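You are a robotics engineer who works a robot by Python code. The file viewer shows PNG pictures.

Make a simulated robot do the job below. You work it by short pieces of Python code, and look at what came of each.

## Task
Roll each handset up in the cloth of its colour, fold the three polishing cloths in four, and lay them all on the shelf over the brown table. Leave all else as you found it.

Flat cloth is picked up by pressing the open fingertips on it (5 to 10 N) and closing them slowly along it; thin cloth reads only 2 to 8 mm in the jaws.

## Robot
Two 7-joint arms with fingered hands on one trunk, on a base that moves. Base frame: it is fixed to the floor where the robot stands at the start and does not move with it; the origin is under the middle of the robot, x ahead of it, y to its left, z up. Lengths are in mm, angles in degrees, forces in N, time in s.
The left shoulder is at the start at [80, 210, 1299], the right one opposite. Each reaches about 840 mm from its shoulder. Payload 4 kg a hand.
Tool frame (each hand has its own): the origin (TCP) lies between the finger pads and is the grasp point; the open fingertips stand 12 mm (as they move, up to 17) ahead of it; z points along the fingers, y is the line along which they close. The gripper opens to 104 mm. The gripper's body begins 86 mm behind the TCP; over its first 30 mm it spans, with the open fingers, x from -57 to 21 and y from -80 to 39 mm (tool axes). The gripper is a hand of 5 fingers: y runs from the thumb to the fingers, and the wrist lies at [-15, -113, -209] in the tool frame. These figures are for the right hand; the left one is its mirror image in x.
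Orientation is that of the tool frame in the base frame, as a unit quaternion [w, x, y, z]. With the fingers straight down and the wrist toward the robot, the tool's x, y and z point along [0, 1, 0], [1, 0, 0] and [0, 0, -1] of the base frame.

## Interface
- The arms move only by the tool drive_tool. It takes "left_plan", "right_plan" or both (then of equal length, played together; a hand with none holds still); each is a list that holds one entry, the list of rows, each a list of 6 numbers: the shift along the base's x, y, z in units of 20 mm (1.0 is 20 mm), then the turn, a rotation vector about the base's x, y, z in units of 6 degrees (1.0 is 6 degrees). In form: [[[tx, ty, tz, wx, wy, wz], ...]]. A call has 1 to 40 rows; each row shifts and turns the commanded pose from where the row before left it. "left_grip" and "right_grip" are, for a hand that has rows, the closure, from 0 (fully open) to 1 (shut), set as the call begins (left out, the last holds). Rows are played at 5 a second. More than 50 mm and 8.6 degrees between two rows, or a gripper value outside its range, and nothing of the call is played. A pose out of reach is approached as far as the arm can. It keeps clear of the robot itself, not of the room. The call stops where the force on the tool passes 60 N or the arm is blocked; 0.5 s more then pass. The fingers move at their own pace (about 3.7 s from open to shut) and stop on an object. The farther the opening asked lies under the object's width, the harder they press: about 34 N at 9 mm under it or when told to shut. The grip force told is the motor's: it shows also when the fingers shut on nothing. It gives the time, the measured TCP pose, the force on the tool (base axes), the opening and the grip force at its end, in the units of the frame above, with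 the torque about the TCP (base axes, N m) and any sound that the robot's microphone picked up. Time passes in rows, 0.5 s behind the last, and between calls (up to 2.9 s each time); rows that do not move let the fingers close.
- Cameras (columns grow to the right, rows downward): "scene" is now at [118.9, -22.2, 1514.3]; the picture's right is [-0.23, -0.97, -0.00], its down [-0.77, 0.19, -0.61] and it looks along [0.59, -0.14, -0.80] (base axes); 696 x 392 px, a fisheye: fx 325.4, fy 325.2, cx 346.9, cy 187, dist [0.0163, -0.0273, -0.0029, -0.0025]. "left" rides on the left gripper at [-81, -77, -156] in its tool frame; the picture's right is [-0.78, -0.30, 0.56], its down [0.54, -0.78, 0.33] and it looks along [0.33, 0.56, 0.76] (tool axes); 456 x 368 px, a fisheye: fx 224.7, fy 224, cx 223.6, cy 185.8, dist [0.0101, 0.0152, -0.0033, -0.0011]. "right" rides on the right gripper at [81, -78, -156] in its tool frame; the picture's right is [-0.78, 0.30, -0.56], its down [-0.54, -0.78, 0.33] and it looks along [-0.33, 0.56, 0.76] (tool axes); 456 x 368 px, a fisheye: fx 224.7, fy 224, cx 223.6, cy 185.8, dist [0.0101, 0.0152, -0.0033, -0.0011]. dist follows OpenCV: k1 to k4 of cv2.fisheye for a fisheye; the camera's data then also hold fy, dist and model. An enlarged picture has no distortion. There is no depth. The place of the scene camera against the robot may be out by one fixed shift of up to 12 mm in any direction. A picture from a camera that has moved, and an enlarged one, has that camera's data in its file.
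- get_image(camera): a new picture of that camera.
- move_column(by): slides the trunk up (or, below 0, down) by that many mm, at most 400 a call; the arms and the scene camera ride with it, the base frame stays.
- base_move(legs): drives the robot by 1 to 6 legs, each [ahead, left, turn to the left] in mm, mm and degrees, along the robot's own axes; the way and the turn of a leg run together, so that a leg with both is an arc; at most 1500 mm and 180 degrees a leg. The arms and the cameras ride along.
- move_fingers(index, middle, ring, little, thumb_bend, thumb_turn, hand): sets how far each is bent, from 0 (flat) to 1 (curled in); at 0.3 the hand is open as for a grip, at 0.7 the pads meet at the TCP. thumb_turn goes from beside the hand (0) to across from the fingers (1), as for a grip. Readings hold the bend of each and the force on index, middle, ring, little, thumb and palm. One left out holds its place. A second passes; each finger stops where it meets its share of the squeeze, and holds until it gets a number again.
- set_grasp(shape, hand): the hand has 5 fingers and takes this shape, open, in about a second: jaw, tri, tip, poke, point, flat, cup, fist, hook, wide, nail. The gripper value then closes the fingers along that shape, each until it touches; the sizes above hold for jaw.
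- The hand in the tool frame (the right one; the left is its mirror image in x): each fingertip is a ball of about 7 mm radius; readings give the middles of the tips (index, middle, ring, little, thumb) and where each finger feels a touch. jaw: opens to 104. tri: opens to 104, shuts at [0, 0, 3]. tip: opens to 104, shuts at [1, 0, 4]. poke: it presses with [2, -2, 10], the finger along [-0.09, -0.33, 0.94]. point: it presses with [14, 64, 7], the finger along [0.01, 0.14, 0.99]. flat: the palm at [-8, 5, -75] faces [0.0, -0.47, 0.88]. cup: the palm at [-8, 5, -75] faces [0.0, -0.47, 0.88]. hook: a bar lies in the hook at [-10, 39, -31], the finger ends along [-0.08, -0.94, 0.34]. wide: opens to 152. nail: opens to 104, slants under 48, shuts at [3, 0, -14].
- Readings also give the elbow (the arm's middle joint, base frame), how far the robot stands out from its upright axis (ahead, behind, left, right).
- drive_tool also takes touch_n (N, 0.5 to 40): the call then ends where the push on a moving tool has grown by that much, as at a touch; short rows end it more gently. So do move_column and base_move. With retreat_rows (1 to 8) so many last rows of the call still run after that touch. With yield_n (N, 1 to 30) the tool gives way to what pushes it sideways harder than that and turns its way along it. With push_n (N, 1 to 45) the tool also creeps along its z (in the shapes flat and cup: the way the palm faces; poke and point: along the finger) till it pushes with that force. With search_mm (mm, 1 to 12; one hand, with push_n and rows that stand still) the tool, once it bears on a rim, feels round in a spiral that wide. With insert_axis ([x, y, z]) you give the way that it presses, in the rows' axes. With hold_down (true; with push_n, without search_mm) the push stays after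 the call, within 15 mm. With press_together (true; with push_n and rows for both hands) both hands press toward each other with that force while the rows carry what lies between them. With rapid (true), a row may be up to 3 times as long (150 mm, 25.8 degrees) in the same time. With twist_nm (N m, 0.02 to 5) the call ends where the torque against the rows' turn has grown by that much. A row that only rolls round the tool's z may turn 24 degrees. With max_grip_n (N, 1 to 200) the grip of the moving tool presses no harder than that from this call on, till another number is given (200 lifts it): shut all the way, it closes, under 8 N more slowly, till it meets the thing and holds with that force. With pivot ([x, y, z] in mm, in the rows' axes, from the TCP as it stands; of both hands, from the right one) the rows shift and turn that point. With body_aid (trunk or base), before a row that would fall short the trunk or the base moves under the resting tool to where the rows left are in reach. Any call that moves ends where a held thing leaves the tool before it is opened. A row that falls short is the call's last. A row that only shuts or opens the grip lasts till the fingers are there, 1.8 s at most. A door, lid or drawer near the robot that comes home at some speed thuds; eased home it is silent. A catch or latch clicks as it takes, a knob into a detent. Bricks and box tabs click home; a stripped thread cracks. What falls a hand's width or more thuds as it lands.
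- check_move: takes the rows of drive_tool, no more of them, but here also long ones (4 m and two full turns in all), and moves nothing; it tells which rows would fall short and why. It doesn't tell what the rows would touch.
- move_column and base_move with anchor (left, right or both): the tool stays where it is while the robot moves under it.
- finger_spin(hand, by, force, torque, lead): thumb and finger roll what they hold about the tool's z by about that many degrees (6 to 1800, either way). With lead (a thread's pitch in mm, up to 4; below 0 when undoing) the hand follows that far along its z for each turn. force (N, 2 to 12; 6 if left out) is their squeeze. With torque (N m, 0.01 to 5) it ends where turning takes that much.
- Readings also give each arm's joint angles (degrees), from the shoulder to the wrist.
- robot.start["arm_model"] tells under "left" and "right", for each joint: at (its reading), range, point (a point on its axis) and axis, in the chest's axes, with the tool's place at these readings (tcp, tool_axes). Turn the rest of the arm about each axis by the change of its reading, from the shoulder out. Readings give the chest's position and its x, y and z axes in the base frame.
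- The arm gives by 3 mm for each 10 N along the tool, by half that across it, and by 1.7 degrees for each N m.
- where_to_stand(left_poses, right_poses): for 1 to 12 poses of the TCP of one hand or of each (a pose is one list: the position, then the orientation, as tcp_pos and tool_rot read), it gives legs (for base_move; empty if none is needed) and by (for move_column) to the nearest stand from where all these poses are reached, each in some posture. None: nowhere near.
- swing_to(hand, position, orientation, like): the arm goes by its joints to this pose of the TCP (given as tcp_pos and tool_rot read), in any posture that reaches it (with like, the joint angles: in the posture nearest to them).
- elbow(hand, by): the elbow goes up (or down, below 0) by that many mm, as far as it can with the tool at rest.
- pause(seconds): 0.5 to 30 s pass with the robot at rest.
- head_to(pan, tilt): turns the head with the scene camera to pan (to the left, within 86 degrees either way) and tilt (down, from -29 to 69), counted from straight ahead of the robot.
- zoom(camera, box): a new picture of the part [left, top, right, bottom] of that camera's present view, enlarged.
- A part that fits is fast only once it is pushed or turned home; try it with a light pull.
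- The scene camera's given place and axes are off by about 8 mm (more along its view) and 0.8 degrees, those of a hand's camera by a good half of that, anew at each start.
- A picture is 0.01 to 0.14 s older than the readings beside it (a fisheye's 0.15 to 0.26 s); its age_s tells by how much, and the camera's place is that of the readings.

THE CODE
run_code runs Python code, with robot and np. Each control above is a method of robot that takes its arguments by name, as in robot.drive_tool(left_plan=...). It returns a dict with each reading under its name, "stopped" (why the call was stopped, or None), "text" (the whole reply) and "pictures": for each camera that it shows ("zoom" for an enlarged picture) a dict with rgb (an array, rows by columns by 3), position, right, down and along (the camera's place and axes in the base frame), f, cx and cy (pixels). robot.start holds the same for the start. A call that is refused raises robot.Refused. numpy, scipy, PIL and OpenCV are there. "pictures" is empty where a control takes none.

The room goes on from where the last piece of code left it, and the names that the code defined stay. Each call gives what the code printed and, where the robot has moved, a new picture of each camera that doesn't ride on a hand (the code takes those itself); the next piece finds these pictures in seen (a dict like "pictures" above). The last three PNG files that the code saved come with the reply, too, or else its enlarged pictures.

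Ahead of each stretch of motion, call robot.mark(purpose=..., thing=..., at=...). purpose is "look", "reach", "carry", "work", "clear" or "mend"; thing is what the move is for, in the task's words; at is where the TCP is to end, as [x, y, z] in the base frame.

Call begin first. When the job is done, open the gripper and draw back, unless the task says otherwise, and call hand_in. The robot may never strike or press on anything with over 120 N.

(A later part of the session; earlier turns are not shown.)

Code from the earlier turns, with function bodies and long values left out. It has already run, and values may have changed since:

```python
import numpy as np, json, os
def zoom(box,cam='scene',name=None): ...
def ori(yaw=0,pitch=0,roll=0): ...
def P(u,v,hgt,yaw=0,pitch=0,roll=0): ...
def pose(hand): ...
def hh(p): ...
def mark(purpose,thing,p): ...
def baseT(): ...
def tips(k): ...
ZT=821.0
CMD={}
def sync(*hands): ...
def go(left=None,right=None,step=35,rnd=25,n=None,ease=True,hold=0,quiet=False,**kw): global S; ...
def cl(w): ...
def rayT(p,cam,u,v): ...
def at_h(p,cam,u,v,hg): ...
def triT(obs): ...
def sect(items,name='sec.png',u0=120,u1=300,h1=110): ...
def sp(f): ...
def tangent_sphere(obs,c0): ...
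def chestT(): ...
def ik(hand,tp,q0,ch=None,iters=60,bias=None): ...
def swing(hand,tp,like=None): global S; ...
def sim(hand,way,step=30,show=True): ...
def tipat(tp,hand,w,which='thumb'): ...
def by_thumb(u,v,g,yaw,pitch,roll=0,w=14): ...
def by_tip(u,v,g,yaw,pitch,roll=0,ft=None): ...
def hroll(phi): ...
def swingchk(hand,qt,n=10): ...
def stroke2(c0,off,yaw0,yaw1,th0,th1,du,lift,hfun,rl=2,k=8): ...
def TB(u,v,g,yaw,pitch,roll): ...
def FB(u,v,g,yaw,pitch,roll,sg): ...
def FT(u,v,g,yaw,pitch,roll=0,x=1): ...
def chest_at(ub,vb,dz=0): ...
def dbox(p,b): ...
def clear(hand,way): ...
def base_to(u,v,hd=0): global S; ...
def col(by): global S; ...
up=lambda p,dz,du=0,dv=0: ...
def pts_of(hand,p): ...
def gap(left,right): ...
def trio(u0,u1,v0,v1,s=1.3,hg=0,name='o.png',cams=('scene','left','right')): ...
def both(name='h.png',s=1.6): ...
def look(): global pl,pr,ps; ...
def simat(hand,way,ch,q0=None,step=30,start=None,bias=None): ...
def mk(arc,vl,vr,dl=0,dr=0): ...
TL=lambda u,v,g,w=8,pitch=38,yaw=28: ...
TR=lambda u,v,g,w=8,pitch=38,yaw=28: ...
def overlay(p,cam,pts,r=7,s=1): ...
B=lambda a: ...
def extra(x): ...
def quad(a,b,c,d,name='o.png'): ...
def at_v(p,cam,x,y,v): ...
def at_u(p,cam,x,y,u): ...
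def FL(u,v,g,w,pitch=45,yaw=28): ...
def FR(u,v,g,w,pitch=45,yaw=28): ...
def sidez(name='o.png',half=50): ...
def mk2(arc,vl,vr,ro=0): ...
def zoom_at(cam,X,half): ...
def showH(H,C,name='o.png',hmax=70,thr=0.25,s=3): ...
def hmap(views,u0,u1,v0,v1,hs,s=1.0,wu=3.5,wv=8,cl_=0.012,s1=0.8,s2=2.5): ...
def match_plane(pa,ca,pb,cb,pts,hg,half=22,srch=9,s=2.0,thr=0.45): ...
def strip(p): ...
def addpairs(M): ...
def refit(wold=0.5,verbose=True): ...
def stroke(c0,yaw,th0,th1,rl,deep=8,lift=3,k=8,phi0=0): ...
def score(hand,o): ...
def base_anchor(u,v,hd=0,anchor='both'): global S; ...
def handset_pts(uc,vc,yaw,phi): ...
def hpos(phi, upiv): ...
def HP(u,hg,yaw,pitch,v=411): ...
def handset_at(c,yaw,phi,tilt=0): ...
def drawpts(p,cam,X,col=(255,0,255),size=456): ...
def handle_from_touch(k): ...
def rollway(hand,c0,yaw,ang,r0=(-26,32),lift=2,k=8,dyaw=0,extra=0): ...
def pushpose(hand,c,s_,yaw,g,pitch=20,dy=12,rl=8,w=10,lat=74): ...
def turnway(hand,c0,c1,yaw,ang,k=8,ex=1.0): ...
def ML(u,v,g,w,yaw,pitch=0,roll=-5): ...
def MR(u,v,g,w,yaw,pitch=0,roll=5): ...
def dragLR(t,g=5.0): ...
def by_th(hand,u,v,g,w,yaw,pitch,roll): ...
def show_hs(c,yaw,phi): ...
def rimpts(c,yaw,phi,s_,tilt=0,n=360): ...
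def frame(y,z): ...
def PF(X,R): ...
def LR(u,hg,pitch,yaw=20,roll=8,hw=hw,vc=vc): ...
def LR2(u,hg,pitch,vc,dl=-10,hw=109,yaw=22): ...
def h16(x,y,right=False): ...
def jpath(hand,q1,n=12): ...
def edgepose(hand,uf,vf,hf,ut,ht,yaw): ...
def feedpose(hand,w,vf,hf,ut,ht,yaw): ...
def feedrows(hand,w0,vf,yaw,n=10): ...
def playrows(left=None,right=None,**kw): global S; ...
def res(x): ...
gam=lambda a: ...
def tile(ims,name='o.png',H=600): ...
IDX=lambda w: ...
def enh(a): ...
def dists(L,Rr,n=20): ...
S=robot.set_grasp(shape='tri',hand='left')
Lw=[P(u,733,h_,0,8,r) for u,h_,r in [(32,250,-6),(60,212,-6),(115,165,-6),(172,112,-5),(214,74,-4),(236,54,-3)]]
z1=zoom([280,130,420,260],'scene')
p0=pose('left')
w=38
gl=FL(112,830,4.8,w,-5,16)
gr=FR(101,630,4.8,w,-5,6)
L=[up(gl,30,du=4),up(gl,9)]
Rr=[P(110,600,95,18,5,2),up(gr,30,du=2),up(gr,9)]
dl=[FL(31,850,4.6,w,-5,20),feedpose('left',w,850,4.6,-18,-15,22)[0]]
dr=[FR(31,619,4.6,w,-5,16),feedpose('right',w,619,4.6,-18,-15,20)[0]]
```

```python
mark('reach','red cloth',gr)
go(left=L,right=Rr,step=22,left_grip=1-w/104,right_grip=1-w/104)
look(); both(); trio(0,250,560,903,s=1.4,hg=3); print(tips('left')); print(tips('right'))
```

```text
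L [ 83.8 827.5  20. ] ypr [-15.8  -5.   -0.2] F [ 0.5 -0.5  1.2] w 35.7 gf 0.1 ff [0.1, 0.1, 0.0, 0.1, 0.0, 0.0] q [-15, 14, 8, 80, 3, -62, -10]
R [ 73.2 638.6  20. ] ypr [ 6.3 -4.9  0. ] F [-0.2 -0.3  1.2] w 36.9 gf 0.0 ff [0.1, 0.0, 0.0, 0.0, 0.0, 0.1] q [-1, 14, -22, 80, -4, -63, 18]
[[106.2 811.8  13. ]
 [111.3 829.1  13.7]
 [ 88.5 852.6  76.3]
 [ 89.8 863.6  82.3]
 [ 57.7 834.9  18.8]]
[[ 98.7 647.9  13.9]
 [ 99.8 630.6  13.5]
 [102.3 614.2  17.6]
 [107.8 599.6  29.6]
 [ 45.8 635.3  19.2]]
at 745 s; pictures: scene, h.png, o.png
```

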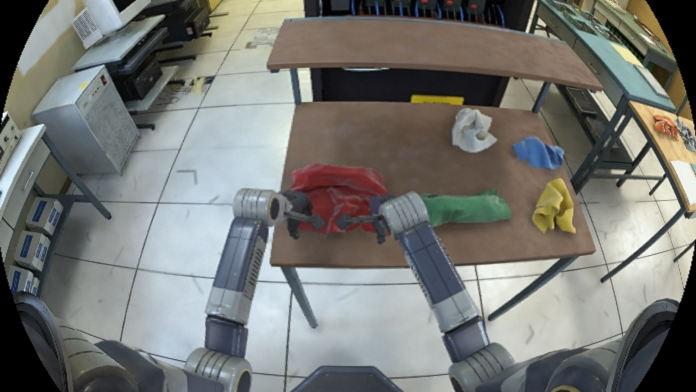

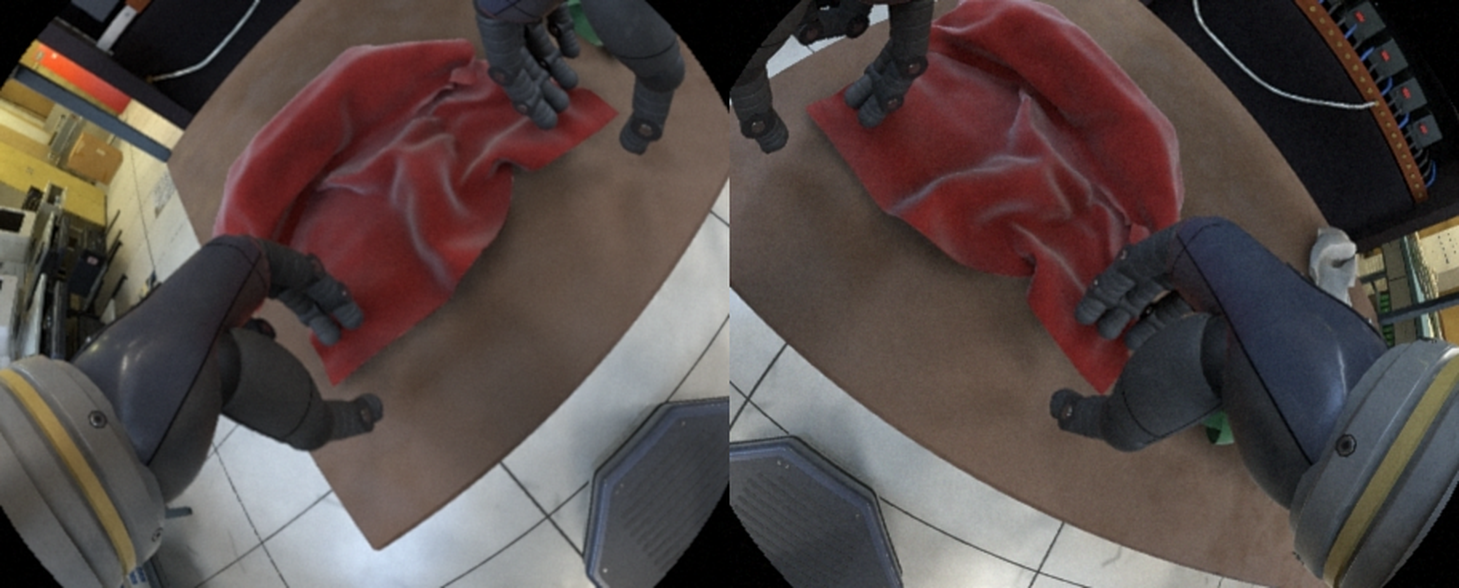

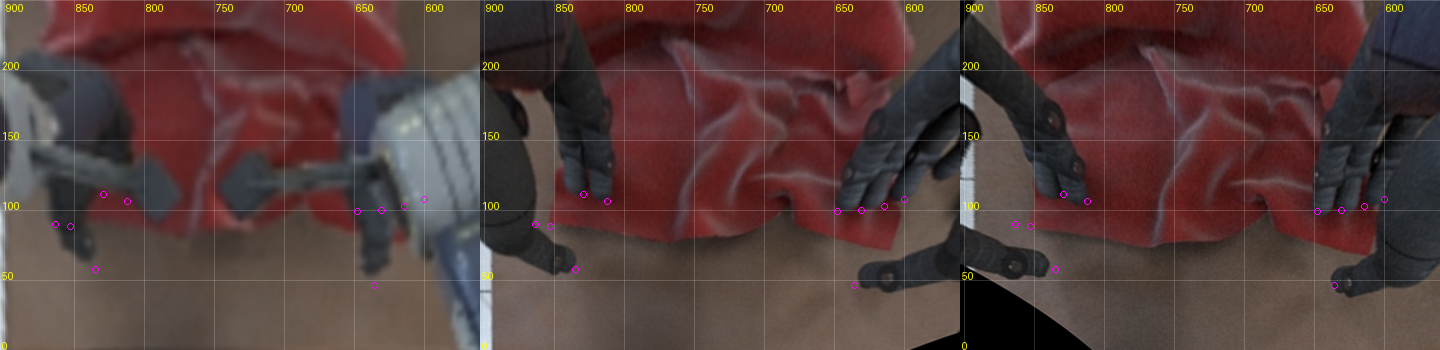

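```python
mark('work','red cloth',dr[0])
go(left=[gl],right=[gr],n=4,hold=1)
go(left=[FL(88,844,4.8,w,-5,18),FL(45,850,4.8,w,-5,20)],right=[FR(80,621,4.8,w,-5,10),FR(42,619,4.8,w,-5,15)],step=10,rnd=10)
look(); both(); trio(-30,250,560,903,s=1.4,hg=3)
```

```text
L [ 84.5 827.2  13.4] ypr [-15.7  -4.6  -0.2] F [0.4 0.2 3.8] w 36.5 gf 0.1 ff [0.1, 0.0, 0.0, 0.0, 0.0, 0.0] q [-15, 14, 8, 78, 3, -60, -10]
R [ 74.4 638.7  13.9] ypr [ 6.3 -4.5  0.1] F [0.1 1.1 5.8] w 36.9 gf 0.0 ff [0.8, 0.0, 0.0, 0.0, 0.1, 0.0] q [-1, 14, -22, 79, -5, -62, 19]
L [ 17.4 849.   13.5] ypr [-19.6  -4.7  -0.3] F [ 2.6 -0.3  2.8] w 36.5 gf 0.1 ff [0.0, 0.0, 0.0, 0.0, 0.1, 0.0] q [-14, 2, 8, 92, 9, -62, -16]
R [ 14.7 623.6  13.8] ypr [14.8 -4.7  0.3] F [3.1 1.9 6. ] w 38.0 gf 0.2 ff [0.3, 0.0, 0.1, 0.0, 0.0, 0.1] q [3, 2, -20, 92, 0, -61, 2]
at 748 s; pictures: scene, h.png, o.png
```

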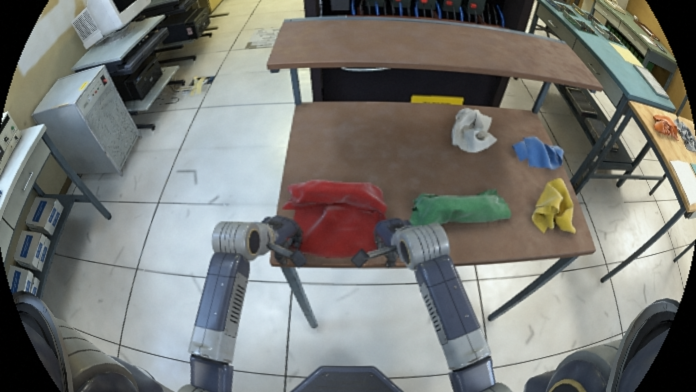

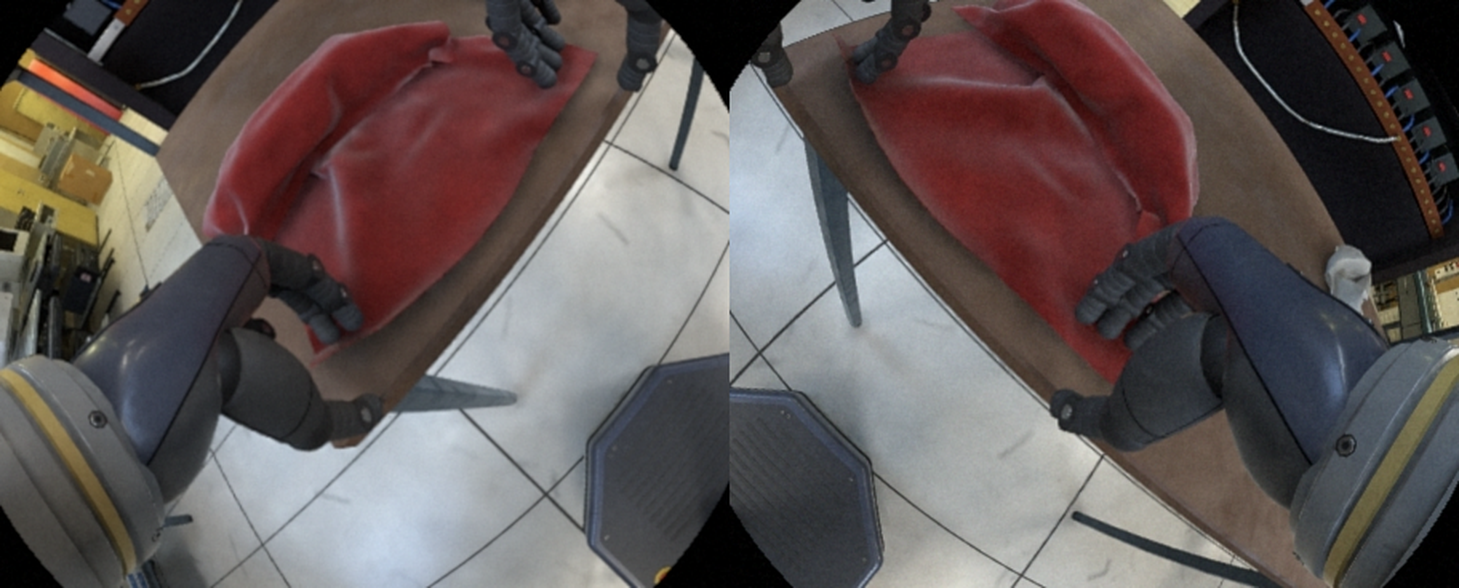

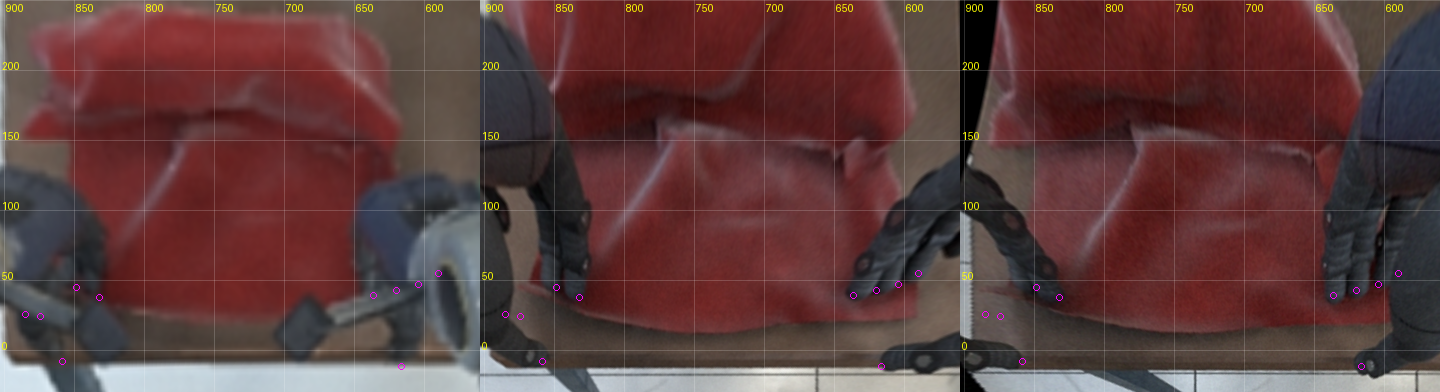

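```python
z1=zoom_at('left',[45,845,5],40); z2=zoom_at('right',[45,845,5],30); tile([z1,z2],'o.png',650); print(tips('left'),tips('right'))
```

```text
[[ 37.5 832.    7.6]
 [ 44.8 848.6   7.7]
 [ 23.7 873.8  69.8]
 [ 25.6 884.7  75.8]
 [ -8.1 858.1  12.2]] [[ 38.6 636.6   7.8]
 [ 42.3 619.7   7.3]
 [ 47.1 603.8  11.4]
 [ 54.7 590.1  23.4]
 [-11.9 616.3  12.9]]
at 749 s; pictures: o.png
```

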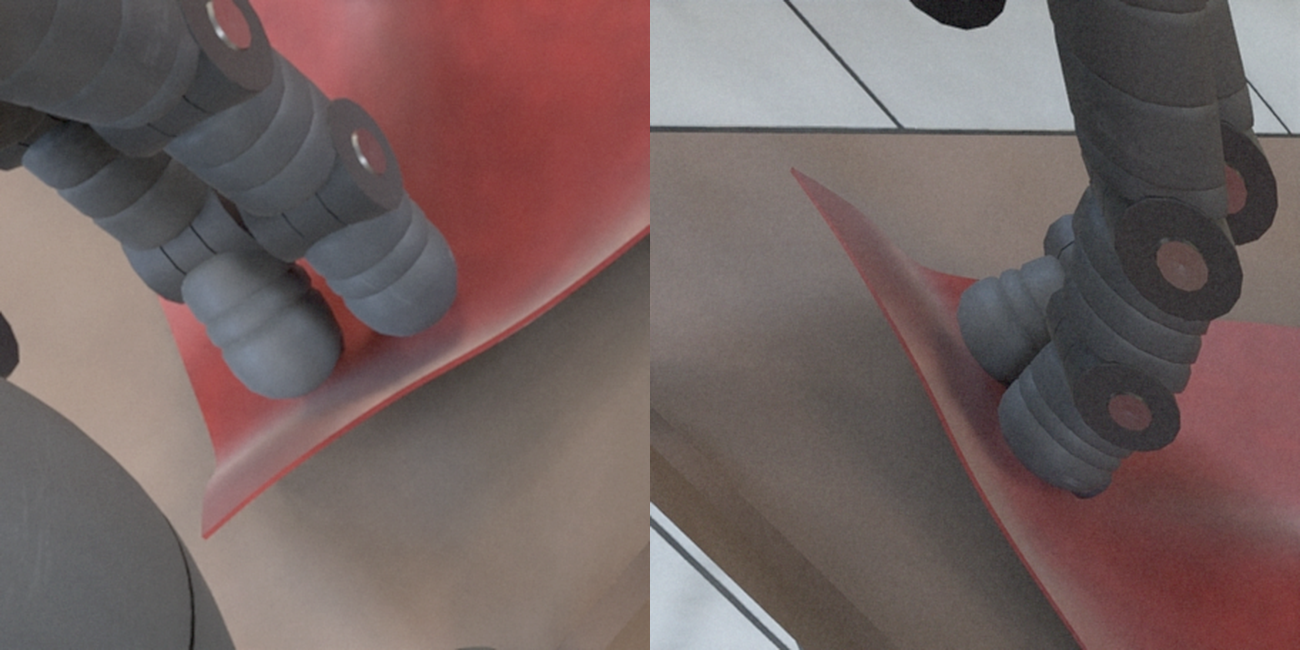

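```python
dl=[FL(33,850,4.4,w,-5,21),FL(32,850,4.4,w,8,21.5),feedpose('left',w,850,4.4,-18,-15,22)[0]]
dr=[FR(33,619,4.6,w,-5,17),FR(32,619,4.6,w,8,18.5),feedpose('right',w,619,4.6,-18,-15,20)[0]]
mark('work','red cloth',dr[-1])
go(left=dl,right=dr,step=16,rnd=4)
look(); both(); sidez(); print(tips('left'),tips('right'))
```

```text
L [  2.6 850.5   0.9] ypr [-21.8  23.1   0. ] F [ 0.2 -0.3  4.5] w 36.5 gf 0.1 ff [0.0, 0.0, 0.1, 0.1, 0.1, 0.1] q [-20, -17, 15, 91, 52, -22, -54]
R [  4.2 620.    0.9] ypr [19.8 23.6 -0.2] F [1.3 0.3 5.8] w 38.0 gf 0.0 ff [0.0, 0.1, 0.0, 0.0, 0.0, 0.1] q [-5, -16, -5, 90, 30, -16, -36]
[[ 23.5 834.1   7.1]
 [ 30.4 848.9   8.3]
 [-14.6 884.5  49.6]
 [-14.6 896.2  54.1]
 [-19.1 859.2 -12.9]] [[ 26.6 634.9   8.1]
 [ 32.9 618.4   8. ]
 [ 36.2 602.5  11.5]
 [ 39.1 587.4  23.9]
 [-18.1 611.7 -13. ]]
at 752 s; pictures: scene, h.png, o.png
```

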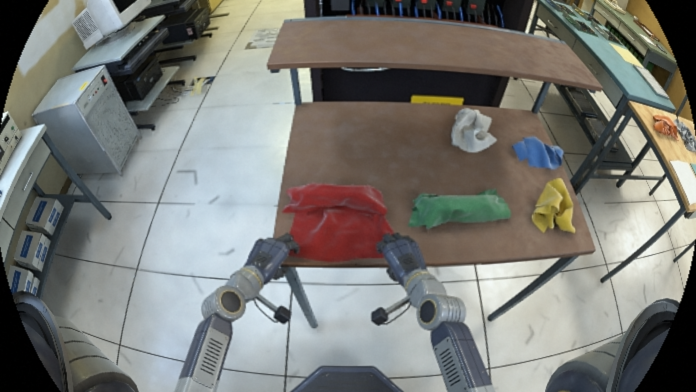

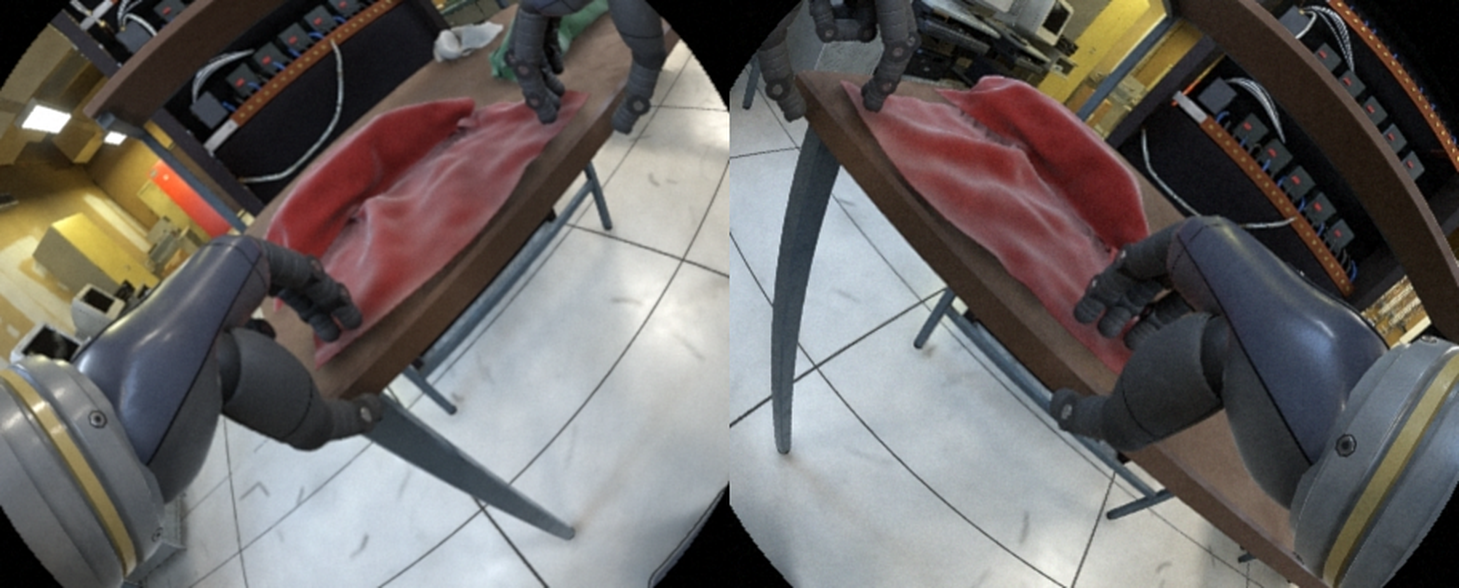

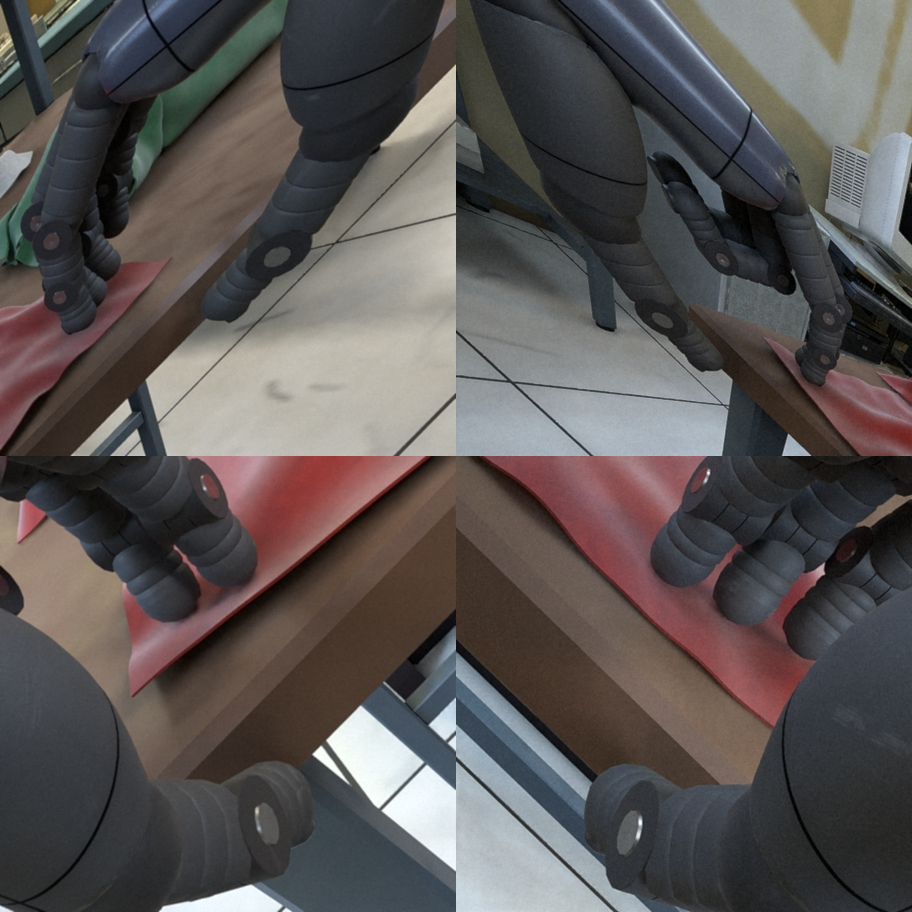

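```python
def feedrows2(hand,w0,vf,yaw,n=10,g=4.6):
    out=[]; sg=-1 if hand=='left' else 1
    for i in range(1,n+1):
        w=w0-5.6*i
        if w>=5:
            s_=np.clip((w-5)/25,0,1); p,pt,uf=feedpose(hand,w,vf,g+1.5*(1-s_),-17.5-1.5*(1-s_),-15*s_-7*(1-s_),yaw)
        else:
            p=by_thumb(-21,vf+sg*4,2,sg*yaw,42,0,0); pt=42; uf=0
        out.append(p); print(hand,round(w),round(pt),round(uf),hh(p[0]).round())
    return out
Lr=feedrows2('left',37,849,22,g=4.4); Rr=feedrows2('right',38,619,20)
print([ik('left',p,S['left_joint angles'])[0].round() for p in Lr[3:7]],[ik('right',p,S['right_joint angles'])[0].round() for p in Rr[3:7]])
```

```text
left 31 26 26 [  1. 847.  -2.]
left 26 29 20 [ -2. 846.  -2.]
left 20 31 15 [ -5. 845.  -1.]
left 15 34 9 [ -8. 844.   0.]
left 9 39 4 [-11. 843.   1.]
left 3 42 0 [-18. 844.  10.]
left -2 42 0 [-18. 844.  10.]
left -8 42 0 [-18. 844.  10.]
left -13 42 0 [-18. 844.  10.]
left -19 42 0 [-18. 844.  10.]
right 32 26 27 [  2. 622.  -2.]
right 27 29 21 [ -1. 622.  -2.]
right 21 31 16 [ -4. 623.  -1.]
right 16 34 10 [ -7. 624.   0.]
right 10 38 4 [-11. 625.   1.]
right 4 42 0 [-18. 624.  10.]
right -1 42 0 [-18. 624.  10.]
right -7 42 0 [-18. 624.  10.]
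right -12 42 0 [-18. 624.  10.]
right -18 42 0 [-18. 624.  10.]
[array([ -20.,  -21.,   13.,   85.,  113.,  -17., -115.]), array([  -8.,  -21.,    7.,   82.,  124.,  -25., -129.]), array([  -4.,  -22.,    5.,   82.,  127.,  -30., -134.]), array([  -4.,  -22.,    5.,   82.,  127.,  -30., -134.])] [array([-50., -23.,  20.,  85.,  55.,  10., -44.]), array([-60., -25.,  23.,  82.,  53.,  20., -36.]), array([-63., -27.,  22.,  82.,  51.,  27., -33.]), array([-63., -27.,  22.,  82.,  51.,  27., -33.])]
at 752 s; pictures: none, as the robot has not moved
```

```python
def feedrows3(hand,w0,vf,y0,y1,pmax,n=10,g=4.6):
    out=[]; sg=-1 if hand=='left' else 1
    for i in range(1,n+1):
        w=max(w0-5.6*i,-1); f=min(i/5,1); yaw=y0+(y1-y0)*f; pt=23.3+(pmax-23.3)*f
        ft=np.array([-11*sg,w/2+7.3,4]); th=np.array([0,-w/2-7.8,2.5]); R=ori(sg*yaw,pt,0); d=R.apply(ft-th)
        hf=g+(1.2*f if w>=5 else (4 if w>0 else 7)); ut=-18.5-1.5*f
        p=(np.array([ut+d[0],vf,ZT+hf])-R.apply(ft),R); out.append(p)
        if i<=7: print(hand,round(w),'finger',np.round([ut+d[0],hf],1),'thumb',hh(p[0]+R.apply(th)).round(1),end=' ')
        if i<=7:
            q=ik(hand,p,q if i>1 else S[hand+'_joint angles'])[0]; print(q.round())
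    return out
Lr=feedrows3('left',37,849,22,30,34,g=4.4); Rr=feedrows3('right',38,619,20,33,34)
```

```text
left 31 finger [24.7  4.6] thumb [-18.8 856.  -14. ] [-25. -18.  19.  89.  65. -20. -66.]
left 26 finger [19.   4.9] thumb [-19.1 854.8 -12.7] [-29. -19.  22.  88.  78. -19. -78.]
left 20 finger [13.6  5.1] thumb [-19.4 853.3 -11.1] [-30. -20.  23.  87.  90. -21. -90.]
left 15 finger [8.4 5.4] thumb [-19.7 851.7  -9. ] [ -28.  -20.   23.   85.   98.  -24. -100.]
left 9 finger [3.5 5.6] thumb [-20.  849.9  -6.6] [ -26.  -20.   23.   84.  104.  -28. -106.]
left 3 finger [-0.5  8.4] thumb [-20.  847.6  -0.7] [ -26.  -21.   23.   85.  103.  -27. -105.]
left -1 finger [-3.7 11.4] thumb [-20.  845.7   4.8] [ -26.  -22.   22.   86.  103.  -27. -104.]
right 32 finger [25.6  4.8] thumb [-18.8 612.4 -14.2] [-18. -17.   6.  89.  46. -14. -49.]
right 27 finger [19.8  5.1] thumb [-19.1 612.8 -13. ] [-32. -19.  17.  88.  64. -11. -63.]
right 21 finger [14.3  5.3] thumb [-19.4 613.7 -11.4] [-44. -21.  25.  87.  90. -10. -85.]
right 16 finger [9.  5.6] thumb [-19.7 614.9  -9.4] [ -40.  -21.   24.   85.  104.  -15. -101.]
right 10 finger [4.1 5.8] thumb [-20.  616.4  -7. ] [ -36.  -20.   23.   84.  109.  -22. -109.]
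right 4 finger [0.3 8.6] thumb [-20.  619.   -1.1] [ -37.  -21.   23.   85.  108.  -21. -107.]
right -1 finger [-3.5 11.6] thumb [-20.  621.4   5. ] [ -37.  -22.   23.   86.  108.  -20. -106.]
at 752 s; pictures: none, as the robot has not moved
```

```python
def feedrows3(hand,w0,vf,y0,y1,pmax,ro=0,n=10,g=4.6,ny=3,show=True):
    out=[]; sg=-1 if hand=='left' else 1; q=S[hand+'_joint angles']
    for i in range(1,n+1):
        w=max(w0-5.6*i,-1); f=min(i/5,1); fy=min(i/ny,1); yaw=y0+(y1-y0)*fy; pt=23.3+(pmax-23.3)*f**1.5
        ft=np.array([-11*sg,w/2+7.3,4]); th=np.array([0,-w/2-7.8,2.5]); R=ori(sg*yaw,pt,sg*ro*fy); d=R.apply(ft-th)
        hf=g+(1.2*f if w>=5 else (4 if w>0 else 7)); ut=-18.5-1.5*f
        p=(np.array([ut+d[0],vf,ZT+hf])-R.apply(ft),R); out.append(p)
        if i<=7 and show:
            q=ik(hand,p,q)[0]; print(hand,round(w),'finger',np.round([ut+d[0],hf],1),'thumb',hh(p[0]+R.apply(th)).round(1),q.round())
    return out
Lr=feedrows3('left',37,849,22,28,33,3,g=4.4); Rr=feedrows3('right',38,619,20,32,33,5)
```

```text
left 31 finger [25.1  4.6] thumb [-18.8 856.5 -12.9] [-24. -17.  20.  89.  61. -23. -63.]
left 26 finger [19.5  4.9] thumb [-19.1 855.7 -11.2] [-26. -18.  23.  88.  72. -25. -73.]
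left 20 finger [14.1  5.1] thumb [-19.4 854.5  -9.5] [-27. -18.  26.  87.  81. -29. -82.]
left 15 finger [9.  5.4] thumb [-19.7 851.9  -7.8] [-26. -19.  24.  86.  90. -28. -90.]
left 9 finger [4.  5.6] thumb [-20.  849.4  -5.8] [ -24.  -20.   23.   84.   99.  -29. -100.]
left 3 finger [-0.2  8.4] thumb [-20.  847.2   0.1] [-24. -20.  23.  86.  98. -29. -99.]
left -1 finger [-3.4 11.4] thumb [-20.  845.5   5.5] [-25. -21.  22.  87.  97. -28. -97.]
right 32 finger [25.9  4.8] thumb [-18.8 611.1 -12.9] [-20. -16.  10.  89.  50. -19. -52.]
right 27 finger [20.2  5.1] thumb [-19.1 610.5 -11.2] [-27. -16.  18.  87.  68. -23. -68.]
right 21 finger [14.5  5.3] thumb [-19.4 610.6  -9.4] [-29. -16.  24.  85.  79. -31. -80.]
right 16 finger [9.6 5.6] thumb [-19.7 613.5  -7.8] [-28. -17.  23.  84.  87. -30. -88.]
right 10 finger [4.7 5.8] thumb [-20.  616.3  -5.8] [-27. -17.  22.  83.  96. -30. -97.]
right 4 finger [0.7 8.6] thumb [-20.  618.8   0. ] [-27. -18.  21.  84.  96. -30. -96.]
right -1 finger [-3.1 11.6] thumb [-20.  621.2   6. ] [-27. -19.  21.  86.  95. -29. -94.]
at 752 s; pictures: none, as the robot has not moved
```

```python
mark('work','red cloth',Rr[-1])
playrows(left=Lr,right=Rr,left_grip=1,right_grip=1,max_grip_n=14)
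look(); both(); sidez(half=35); print(tips('left'),tips('right'))
```

```text
L [-16.8 844.4  12. ] ypr [-28.   32.6  -3.2] F [-0.   0.6 -2.1] w 0.0 gf 0.1 ff [0.0, 0.1, 0.1, 0.0, 0.0, 0.0] q [-25, -22, 22, 88, 97, -28, -96]
R [-16.7 623.6  12.7] ypr [32.1 32.9  5.1] F [ 0.5 -1.8 -0.8] w 0.4 gf 0.1 ff [0.0, 0.0, 0.0, 0.0, 0.0, 0.0] q [-24, -19, 19, 87, 94, -30, -94]
[[-15.5 833.1  10.9]
 [ -1.  845.6  15.1]
 [-34.5 885.7  53.4]
 [-31.6 898.   57. ]
 [-18.6 845.1   6.9]] [[-14.5 632.6  11.5]
 [  3.7 623.4  17.5]
 [  0.9 602.9  13.2]
 [  6.3 586.8  22.9]
 [-19.4 622.7   6.8]]
at 754 s; pictures: scene, h.png, o.png
```

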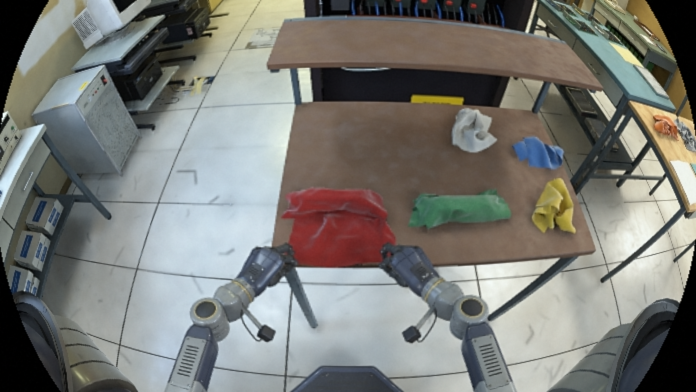

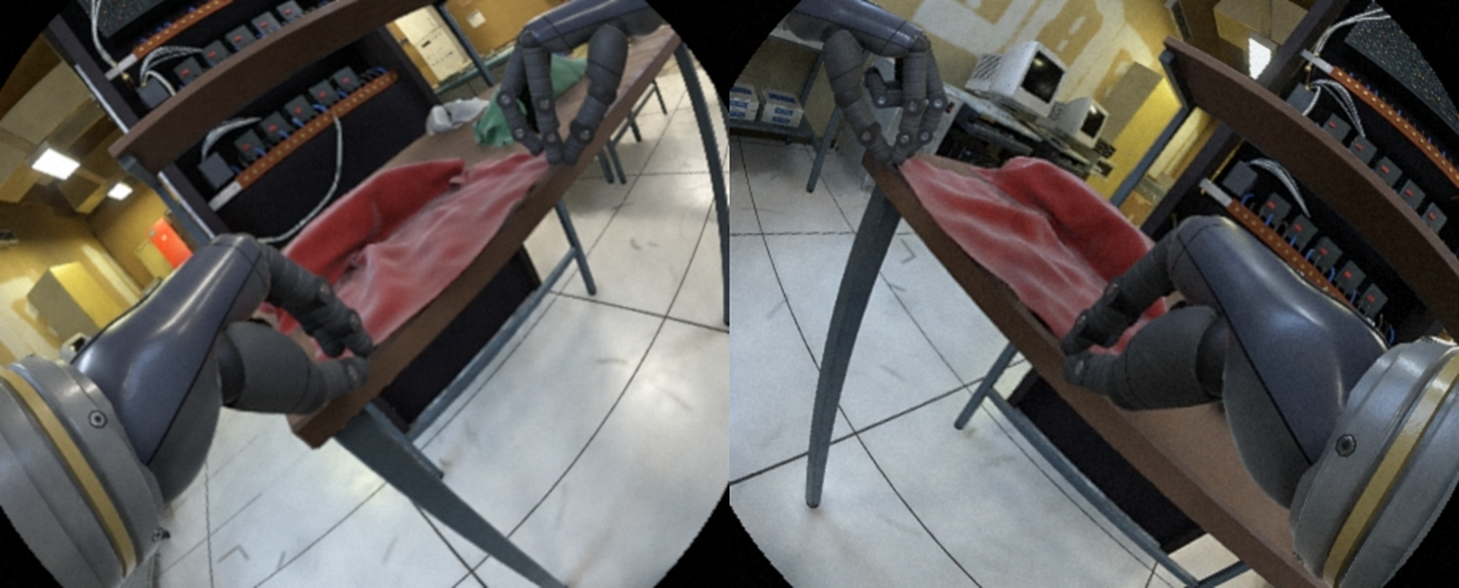

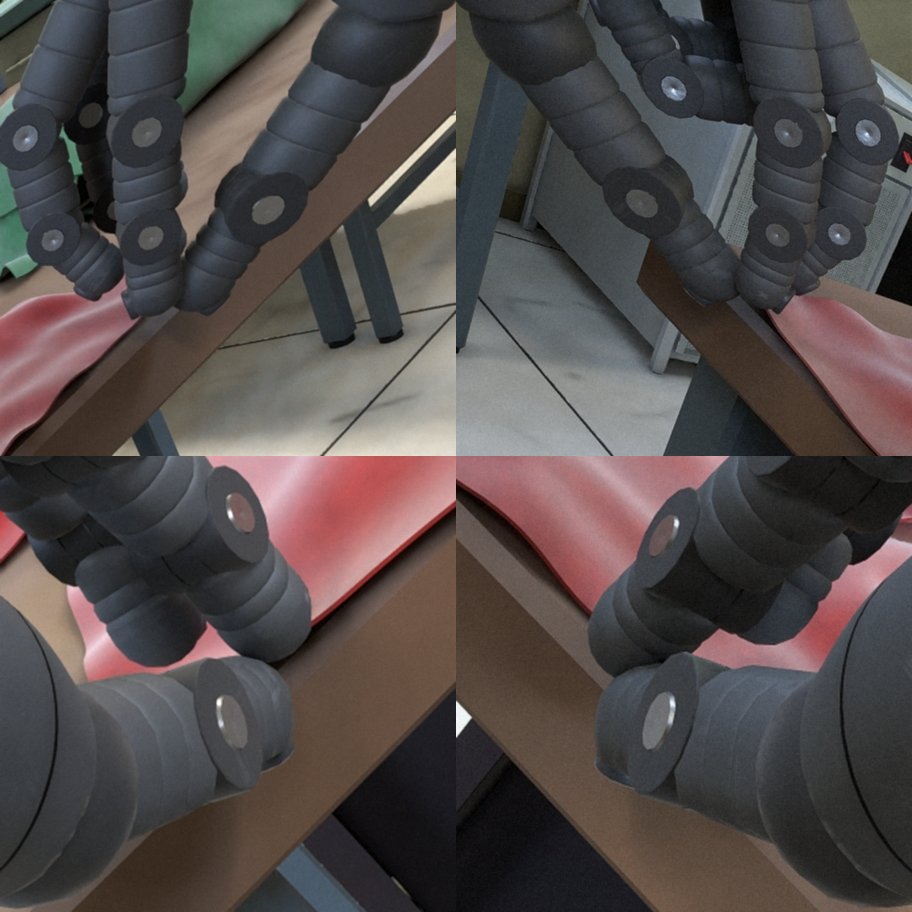

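```python
def EP(hand,w,uf,vf,hf,yaw,pt,ro):
    sg=-1 if hand=='left' else 1
    ft=np.array([-11*sg,w/2+7.3,4]); R=ori(sg*yaw,pt,sg*ro); return (np.array([uf,vf,ZT+hf])-R.apply(ft),R)
def thumb_of(p,w): return hh(p[0]+p[1].apply([0,-w/2-7.8,2.5]))
sync()
aL=EP('left',40,29,843,14,28,25,2); aR=EP('right',40,29,621,14,31,25,3)
print(thumb_of(aL,40),thumb_of(aR,40))
mark('mend','red cloth',aR)
go(left=[up(CMD['left'],4),aL],right=[up(CMD['right'],4),aR],n=9,ease=False,hold=1,left_grip=1-40/104,right_grip=1-40/104)
look(); sidez(half=45); trio(-40,200,560,903,s=1.4,hg=2,name='h.png'); print(tips('left'),tips('right'))
```

```text
[-20.9 857.2  -7.6] [-20.2 604.2  -7.4]
L [  1.3 846.    6.2] ypr [-27.7  25.3  -1.9] F [-1.3  0.3 -0.2] w 39.1 gf 0.1 ff [0.0, 0.0, 0.1, 0.0, 0.1, 0.0] q [-32, -18, 27, 89, 70, -27, -70]
R [  1.  616.6   6. ] ypr [30.8 25.2  3.1] F [-1.3 -1.1  0.7] w 38.8 gf 0.1 ff [0.1, 0.1, 0.0, 0.0, 0.1, 0.0] q [-27, -15, 21, 88, 66, -28, -68]
[[ 20.5 827.2  14.8]
 [ 29.7 841.5  13.8]
 [-12.5 883.7  52.2]
 [ -9.5 895.7  56.5]
 [-20.1 857.4  -8.9]] [[ 20.4 635.5  14.1]
 [ 29.6 620.9  13.3]
 [ 37.1 606.3  16.6]
 [ 42.4 590.4  28. ]
 [-19.7 604.   -7.9]]
at 756 s; pictures: scene, o.png, h.png
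```

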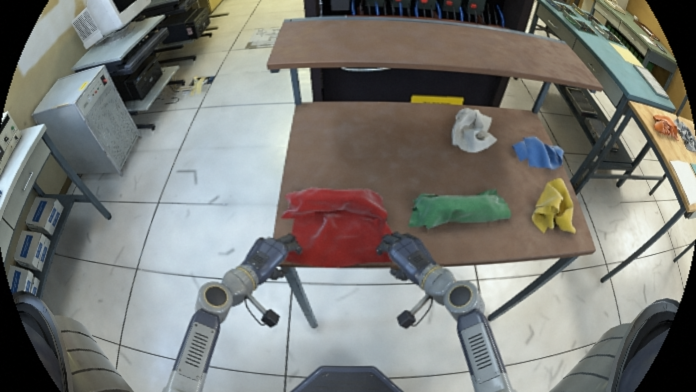

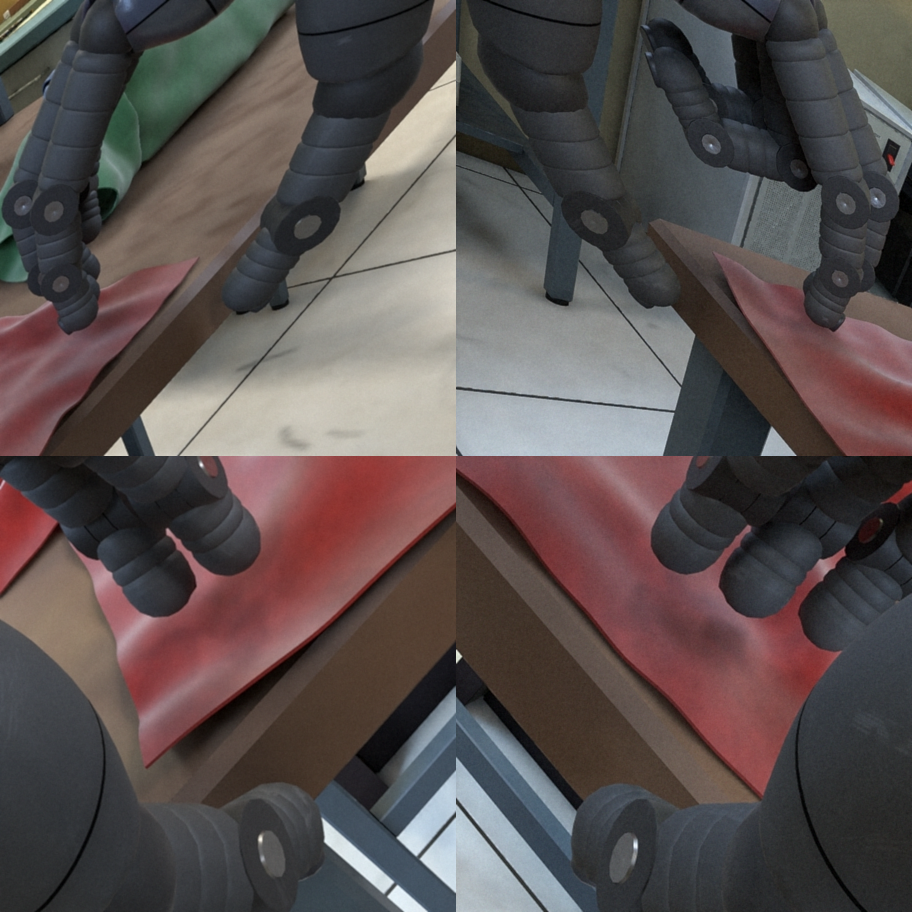

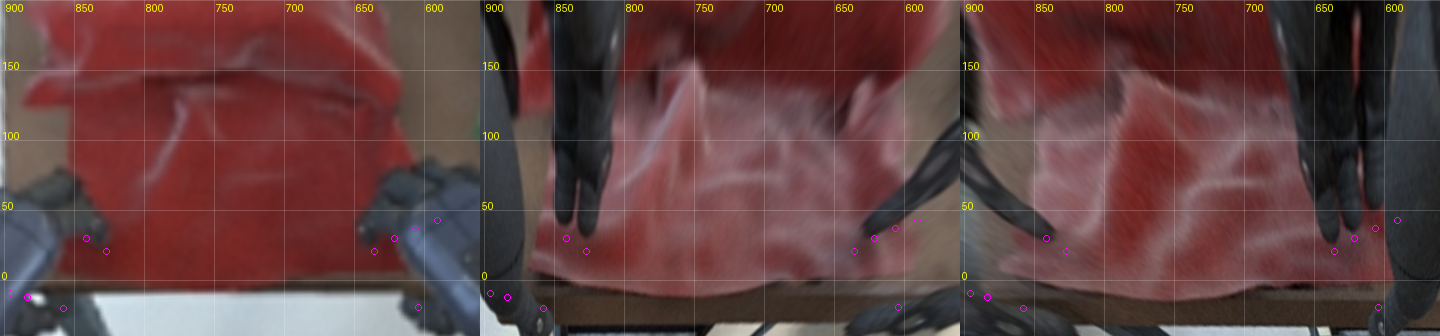

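```python
bL=EP('left',39,29,843,3.6,28,25,2); bR=EP('right',39,29,621,3.8,31,25,3)
cL=up(bL,0,du=-21); cR=up(bR,0,du=-20)
mark('work','red cloth',cR)
go(left=[bL],right=[bR],n=4,hold=1)
go(left=[cL],right=[cR],n=5)
look(); sidez(half=45); print(tips('left'),tips('right'))
```

```text
L [  0.8 845.7  -1.1] ypr [-28.   25.6  -1.9] F [0.  1.1 5.2] w 39.9 gf 0.1 ff [0.0, 0.3, 0.0, 0.0, 0.0, 0.0] q [-32, -17, 28, 87, 73, -27, -74]
R [  1.9 616.8  -0.3] ypr [30.8 25.8  3. ] F [ 1.  -2.6  7.6] w 39.5 gf 0.0 ff [0.0, 0.1, 0.1, 0.1, 0.0, 0.0] q [-27, -15, 21, 86, 70, -28, -72]
L [-18.2 844.6  -0.8] ypr [-28.   25.7  -1.9] F [2.9 0.7 4. ] w 39.5 gf 0.0 ff [0.0, 0.1, 0.1, 0.1, 0.0, 0.0] q [-32, -21, 25, 90, 76, -24, -75]
R [-17.5 617.6  -0.4] ypr [31.  25.7  3. ] F [ 4.  -0.2  4.4] w 40.3 gf 0.1 ff [0.0, 0.1, 0.1, 0.1, 0.1, 0.1] q [-27, -19, 19, 89, 72, -25, -74]
[[  0.9 825.7   8. ]
 [  9.9 839.9   7.7]
 [-32.1 882.4  45. ]
 [-29.  894.5  49.3]
 [-39.4 856.  -16.1]] [[  1.8 636.5   8. ]
 [ 10.4 620.3   8.2]
 [ 18.5 607.4  10.5]
 [ 23.8 591.5  21.9]
 [-38.  605.  -14.6]]
at 759 s; pictures: scene, o.png
```

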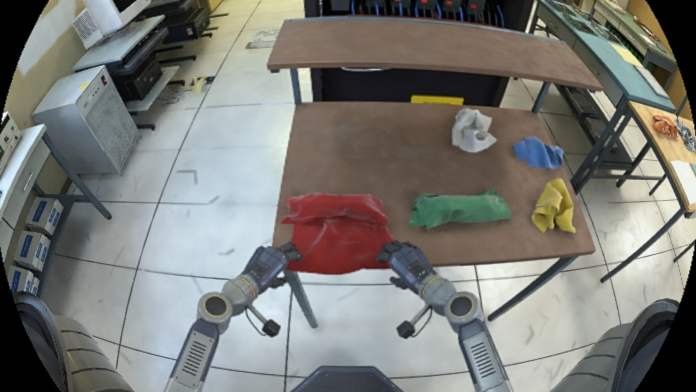

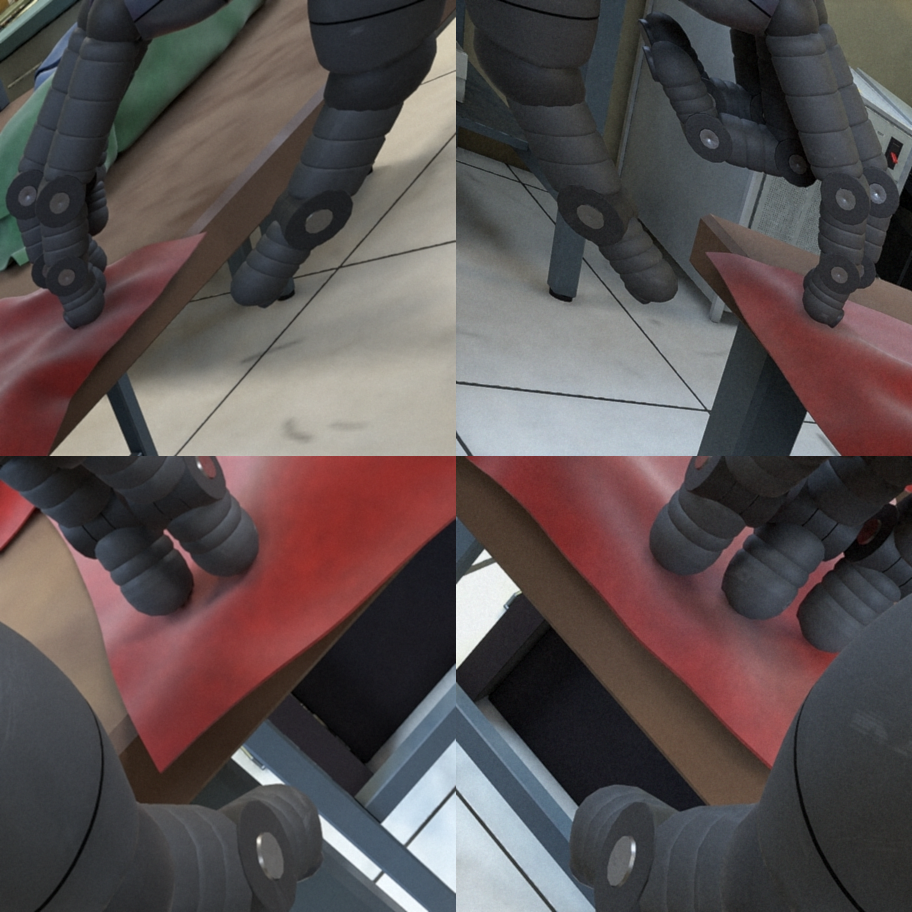

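```python
sched=[(34,8,3.7,27),(28.4,7,3.7,28.5),(22.8,6,3.7,30),(17.2,5,3.7,32),(11.6,3.5,3.8,34),(6,0.5,4.2,35),(0.4,-3,5.5,35),(-1,-4,8,35),(-1,-4,10,35),(-1,-4,10,35)]
Lr=[EP('left',w_,u,842,h_,28,p,2) for w_,u,h_,p in sched]; Rr=[EP('right',w_,u,621,h_,31,p,3) for w_,u,h_,p in sched]
print([thumb_of(p,s[0]).round().tolist() for p,s in zip(Lr,sched)])
playrows(left=Lr,right=Rr,left_grip=1,right_grip=1,max_grip_n=14)
look(); both(); sidez(half=35); print(tips('left'),tips('right'))
```

```text
[[-37.0, 853.0, -17.0], [-33.0, 851.0, -15.0], [-29.0, 848.0, -14.0], [-25.0, 846.0, -12.0], [-22.0, 843.0, -10.0], [-21.0, 841.0, -6.0], [-20.0, 839.0, -2.0], [-20.0, 838.0, 1.0], [-20.0, 838.0, 3.0], [-20.0, 838.0, 3.0]]
L [-16.3 835.9   9.1] ypr [-27.8  35.   -1.8] F [ 0.2  0.  -1.8] w 3.4 gf 0.0 ff [0.0, 0.0, 0.1, 0.0, 0.0, 0.0] q [-23, -22, 19, 86, 106, -26, -108]
R [-16.2 625.8   9.6] ypr [30.9 35.1  3. ] F [ 0.2 -3.   0.4] w 4.2 gf 0.0 ff [0.0, 0.1, 0.1, 0.1, 0.0, 0.0] q [-22, -20, 14, 85, 103, -26, -105]
[[ -8.2 821.2  14.1]
 [  6.  834.2  18.9]
 [-37.3 877.   50.7]
 [-35.9 888.4  54.3]
 [-13.8 834.9   6.2]] [[ -7.9 638.3  14.3]
 [  8.8 628.4  20.1]
 [  7.  607.8  14.9]
 [  7.  587.9  20.8]
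 [-14.6 626.4   6.7]]
at 763 s; pictures: scene, h.png, o.png
```

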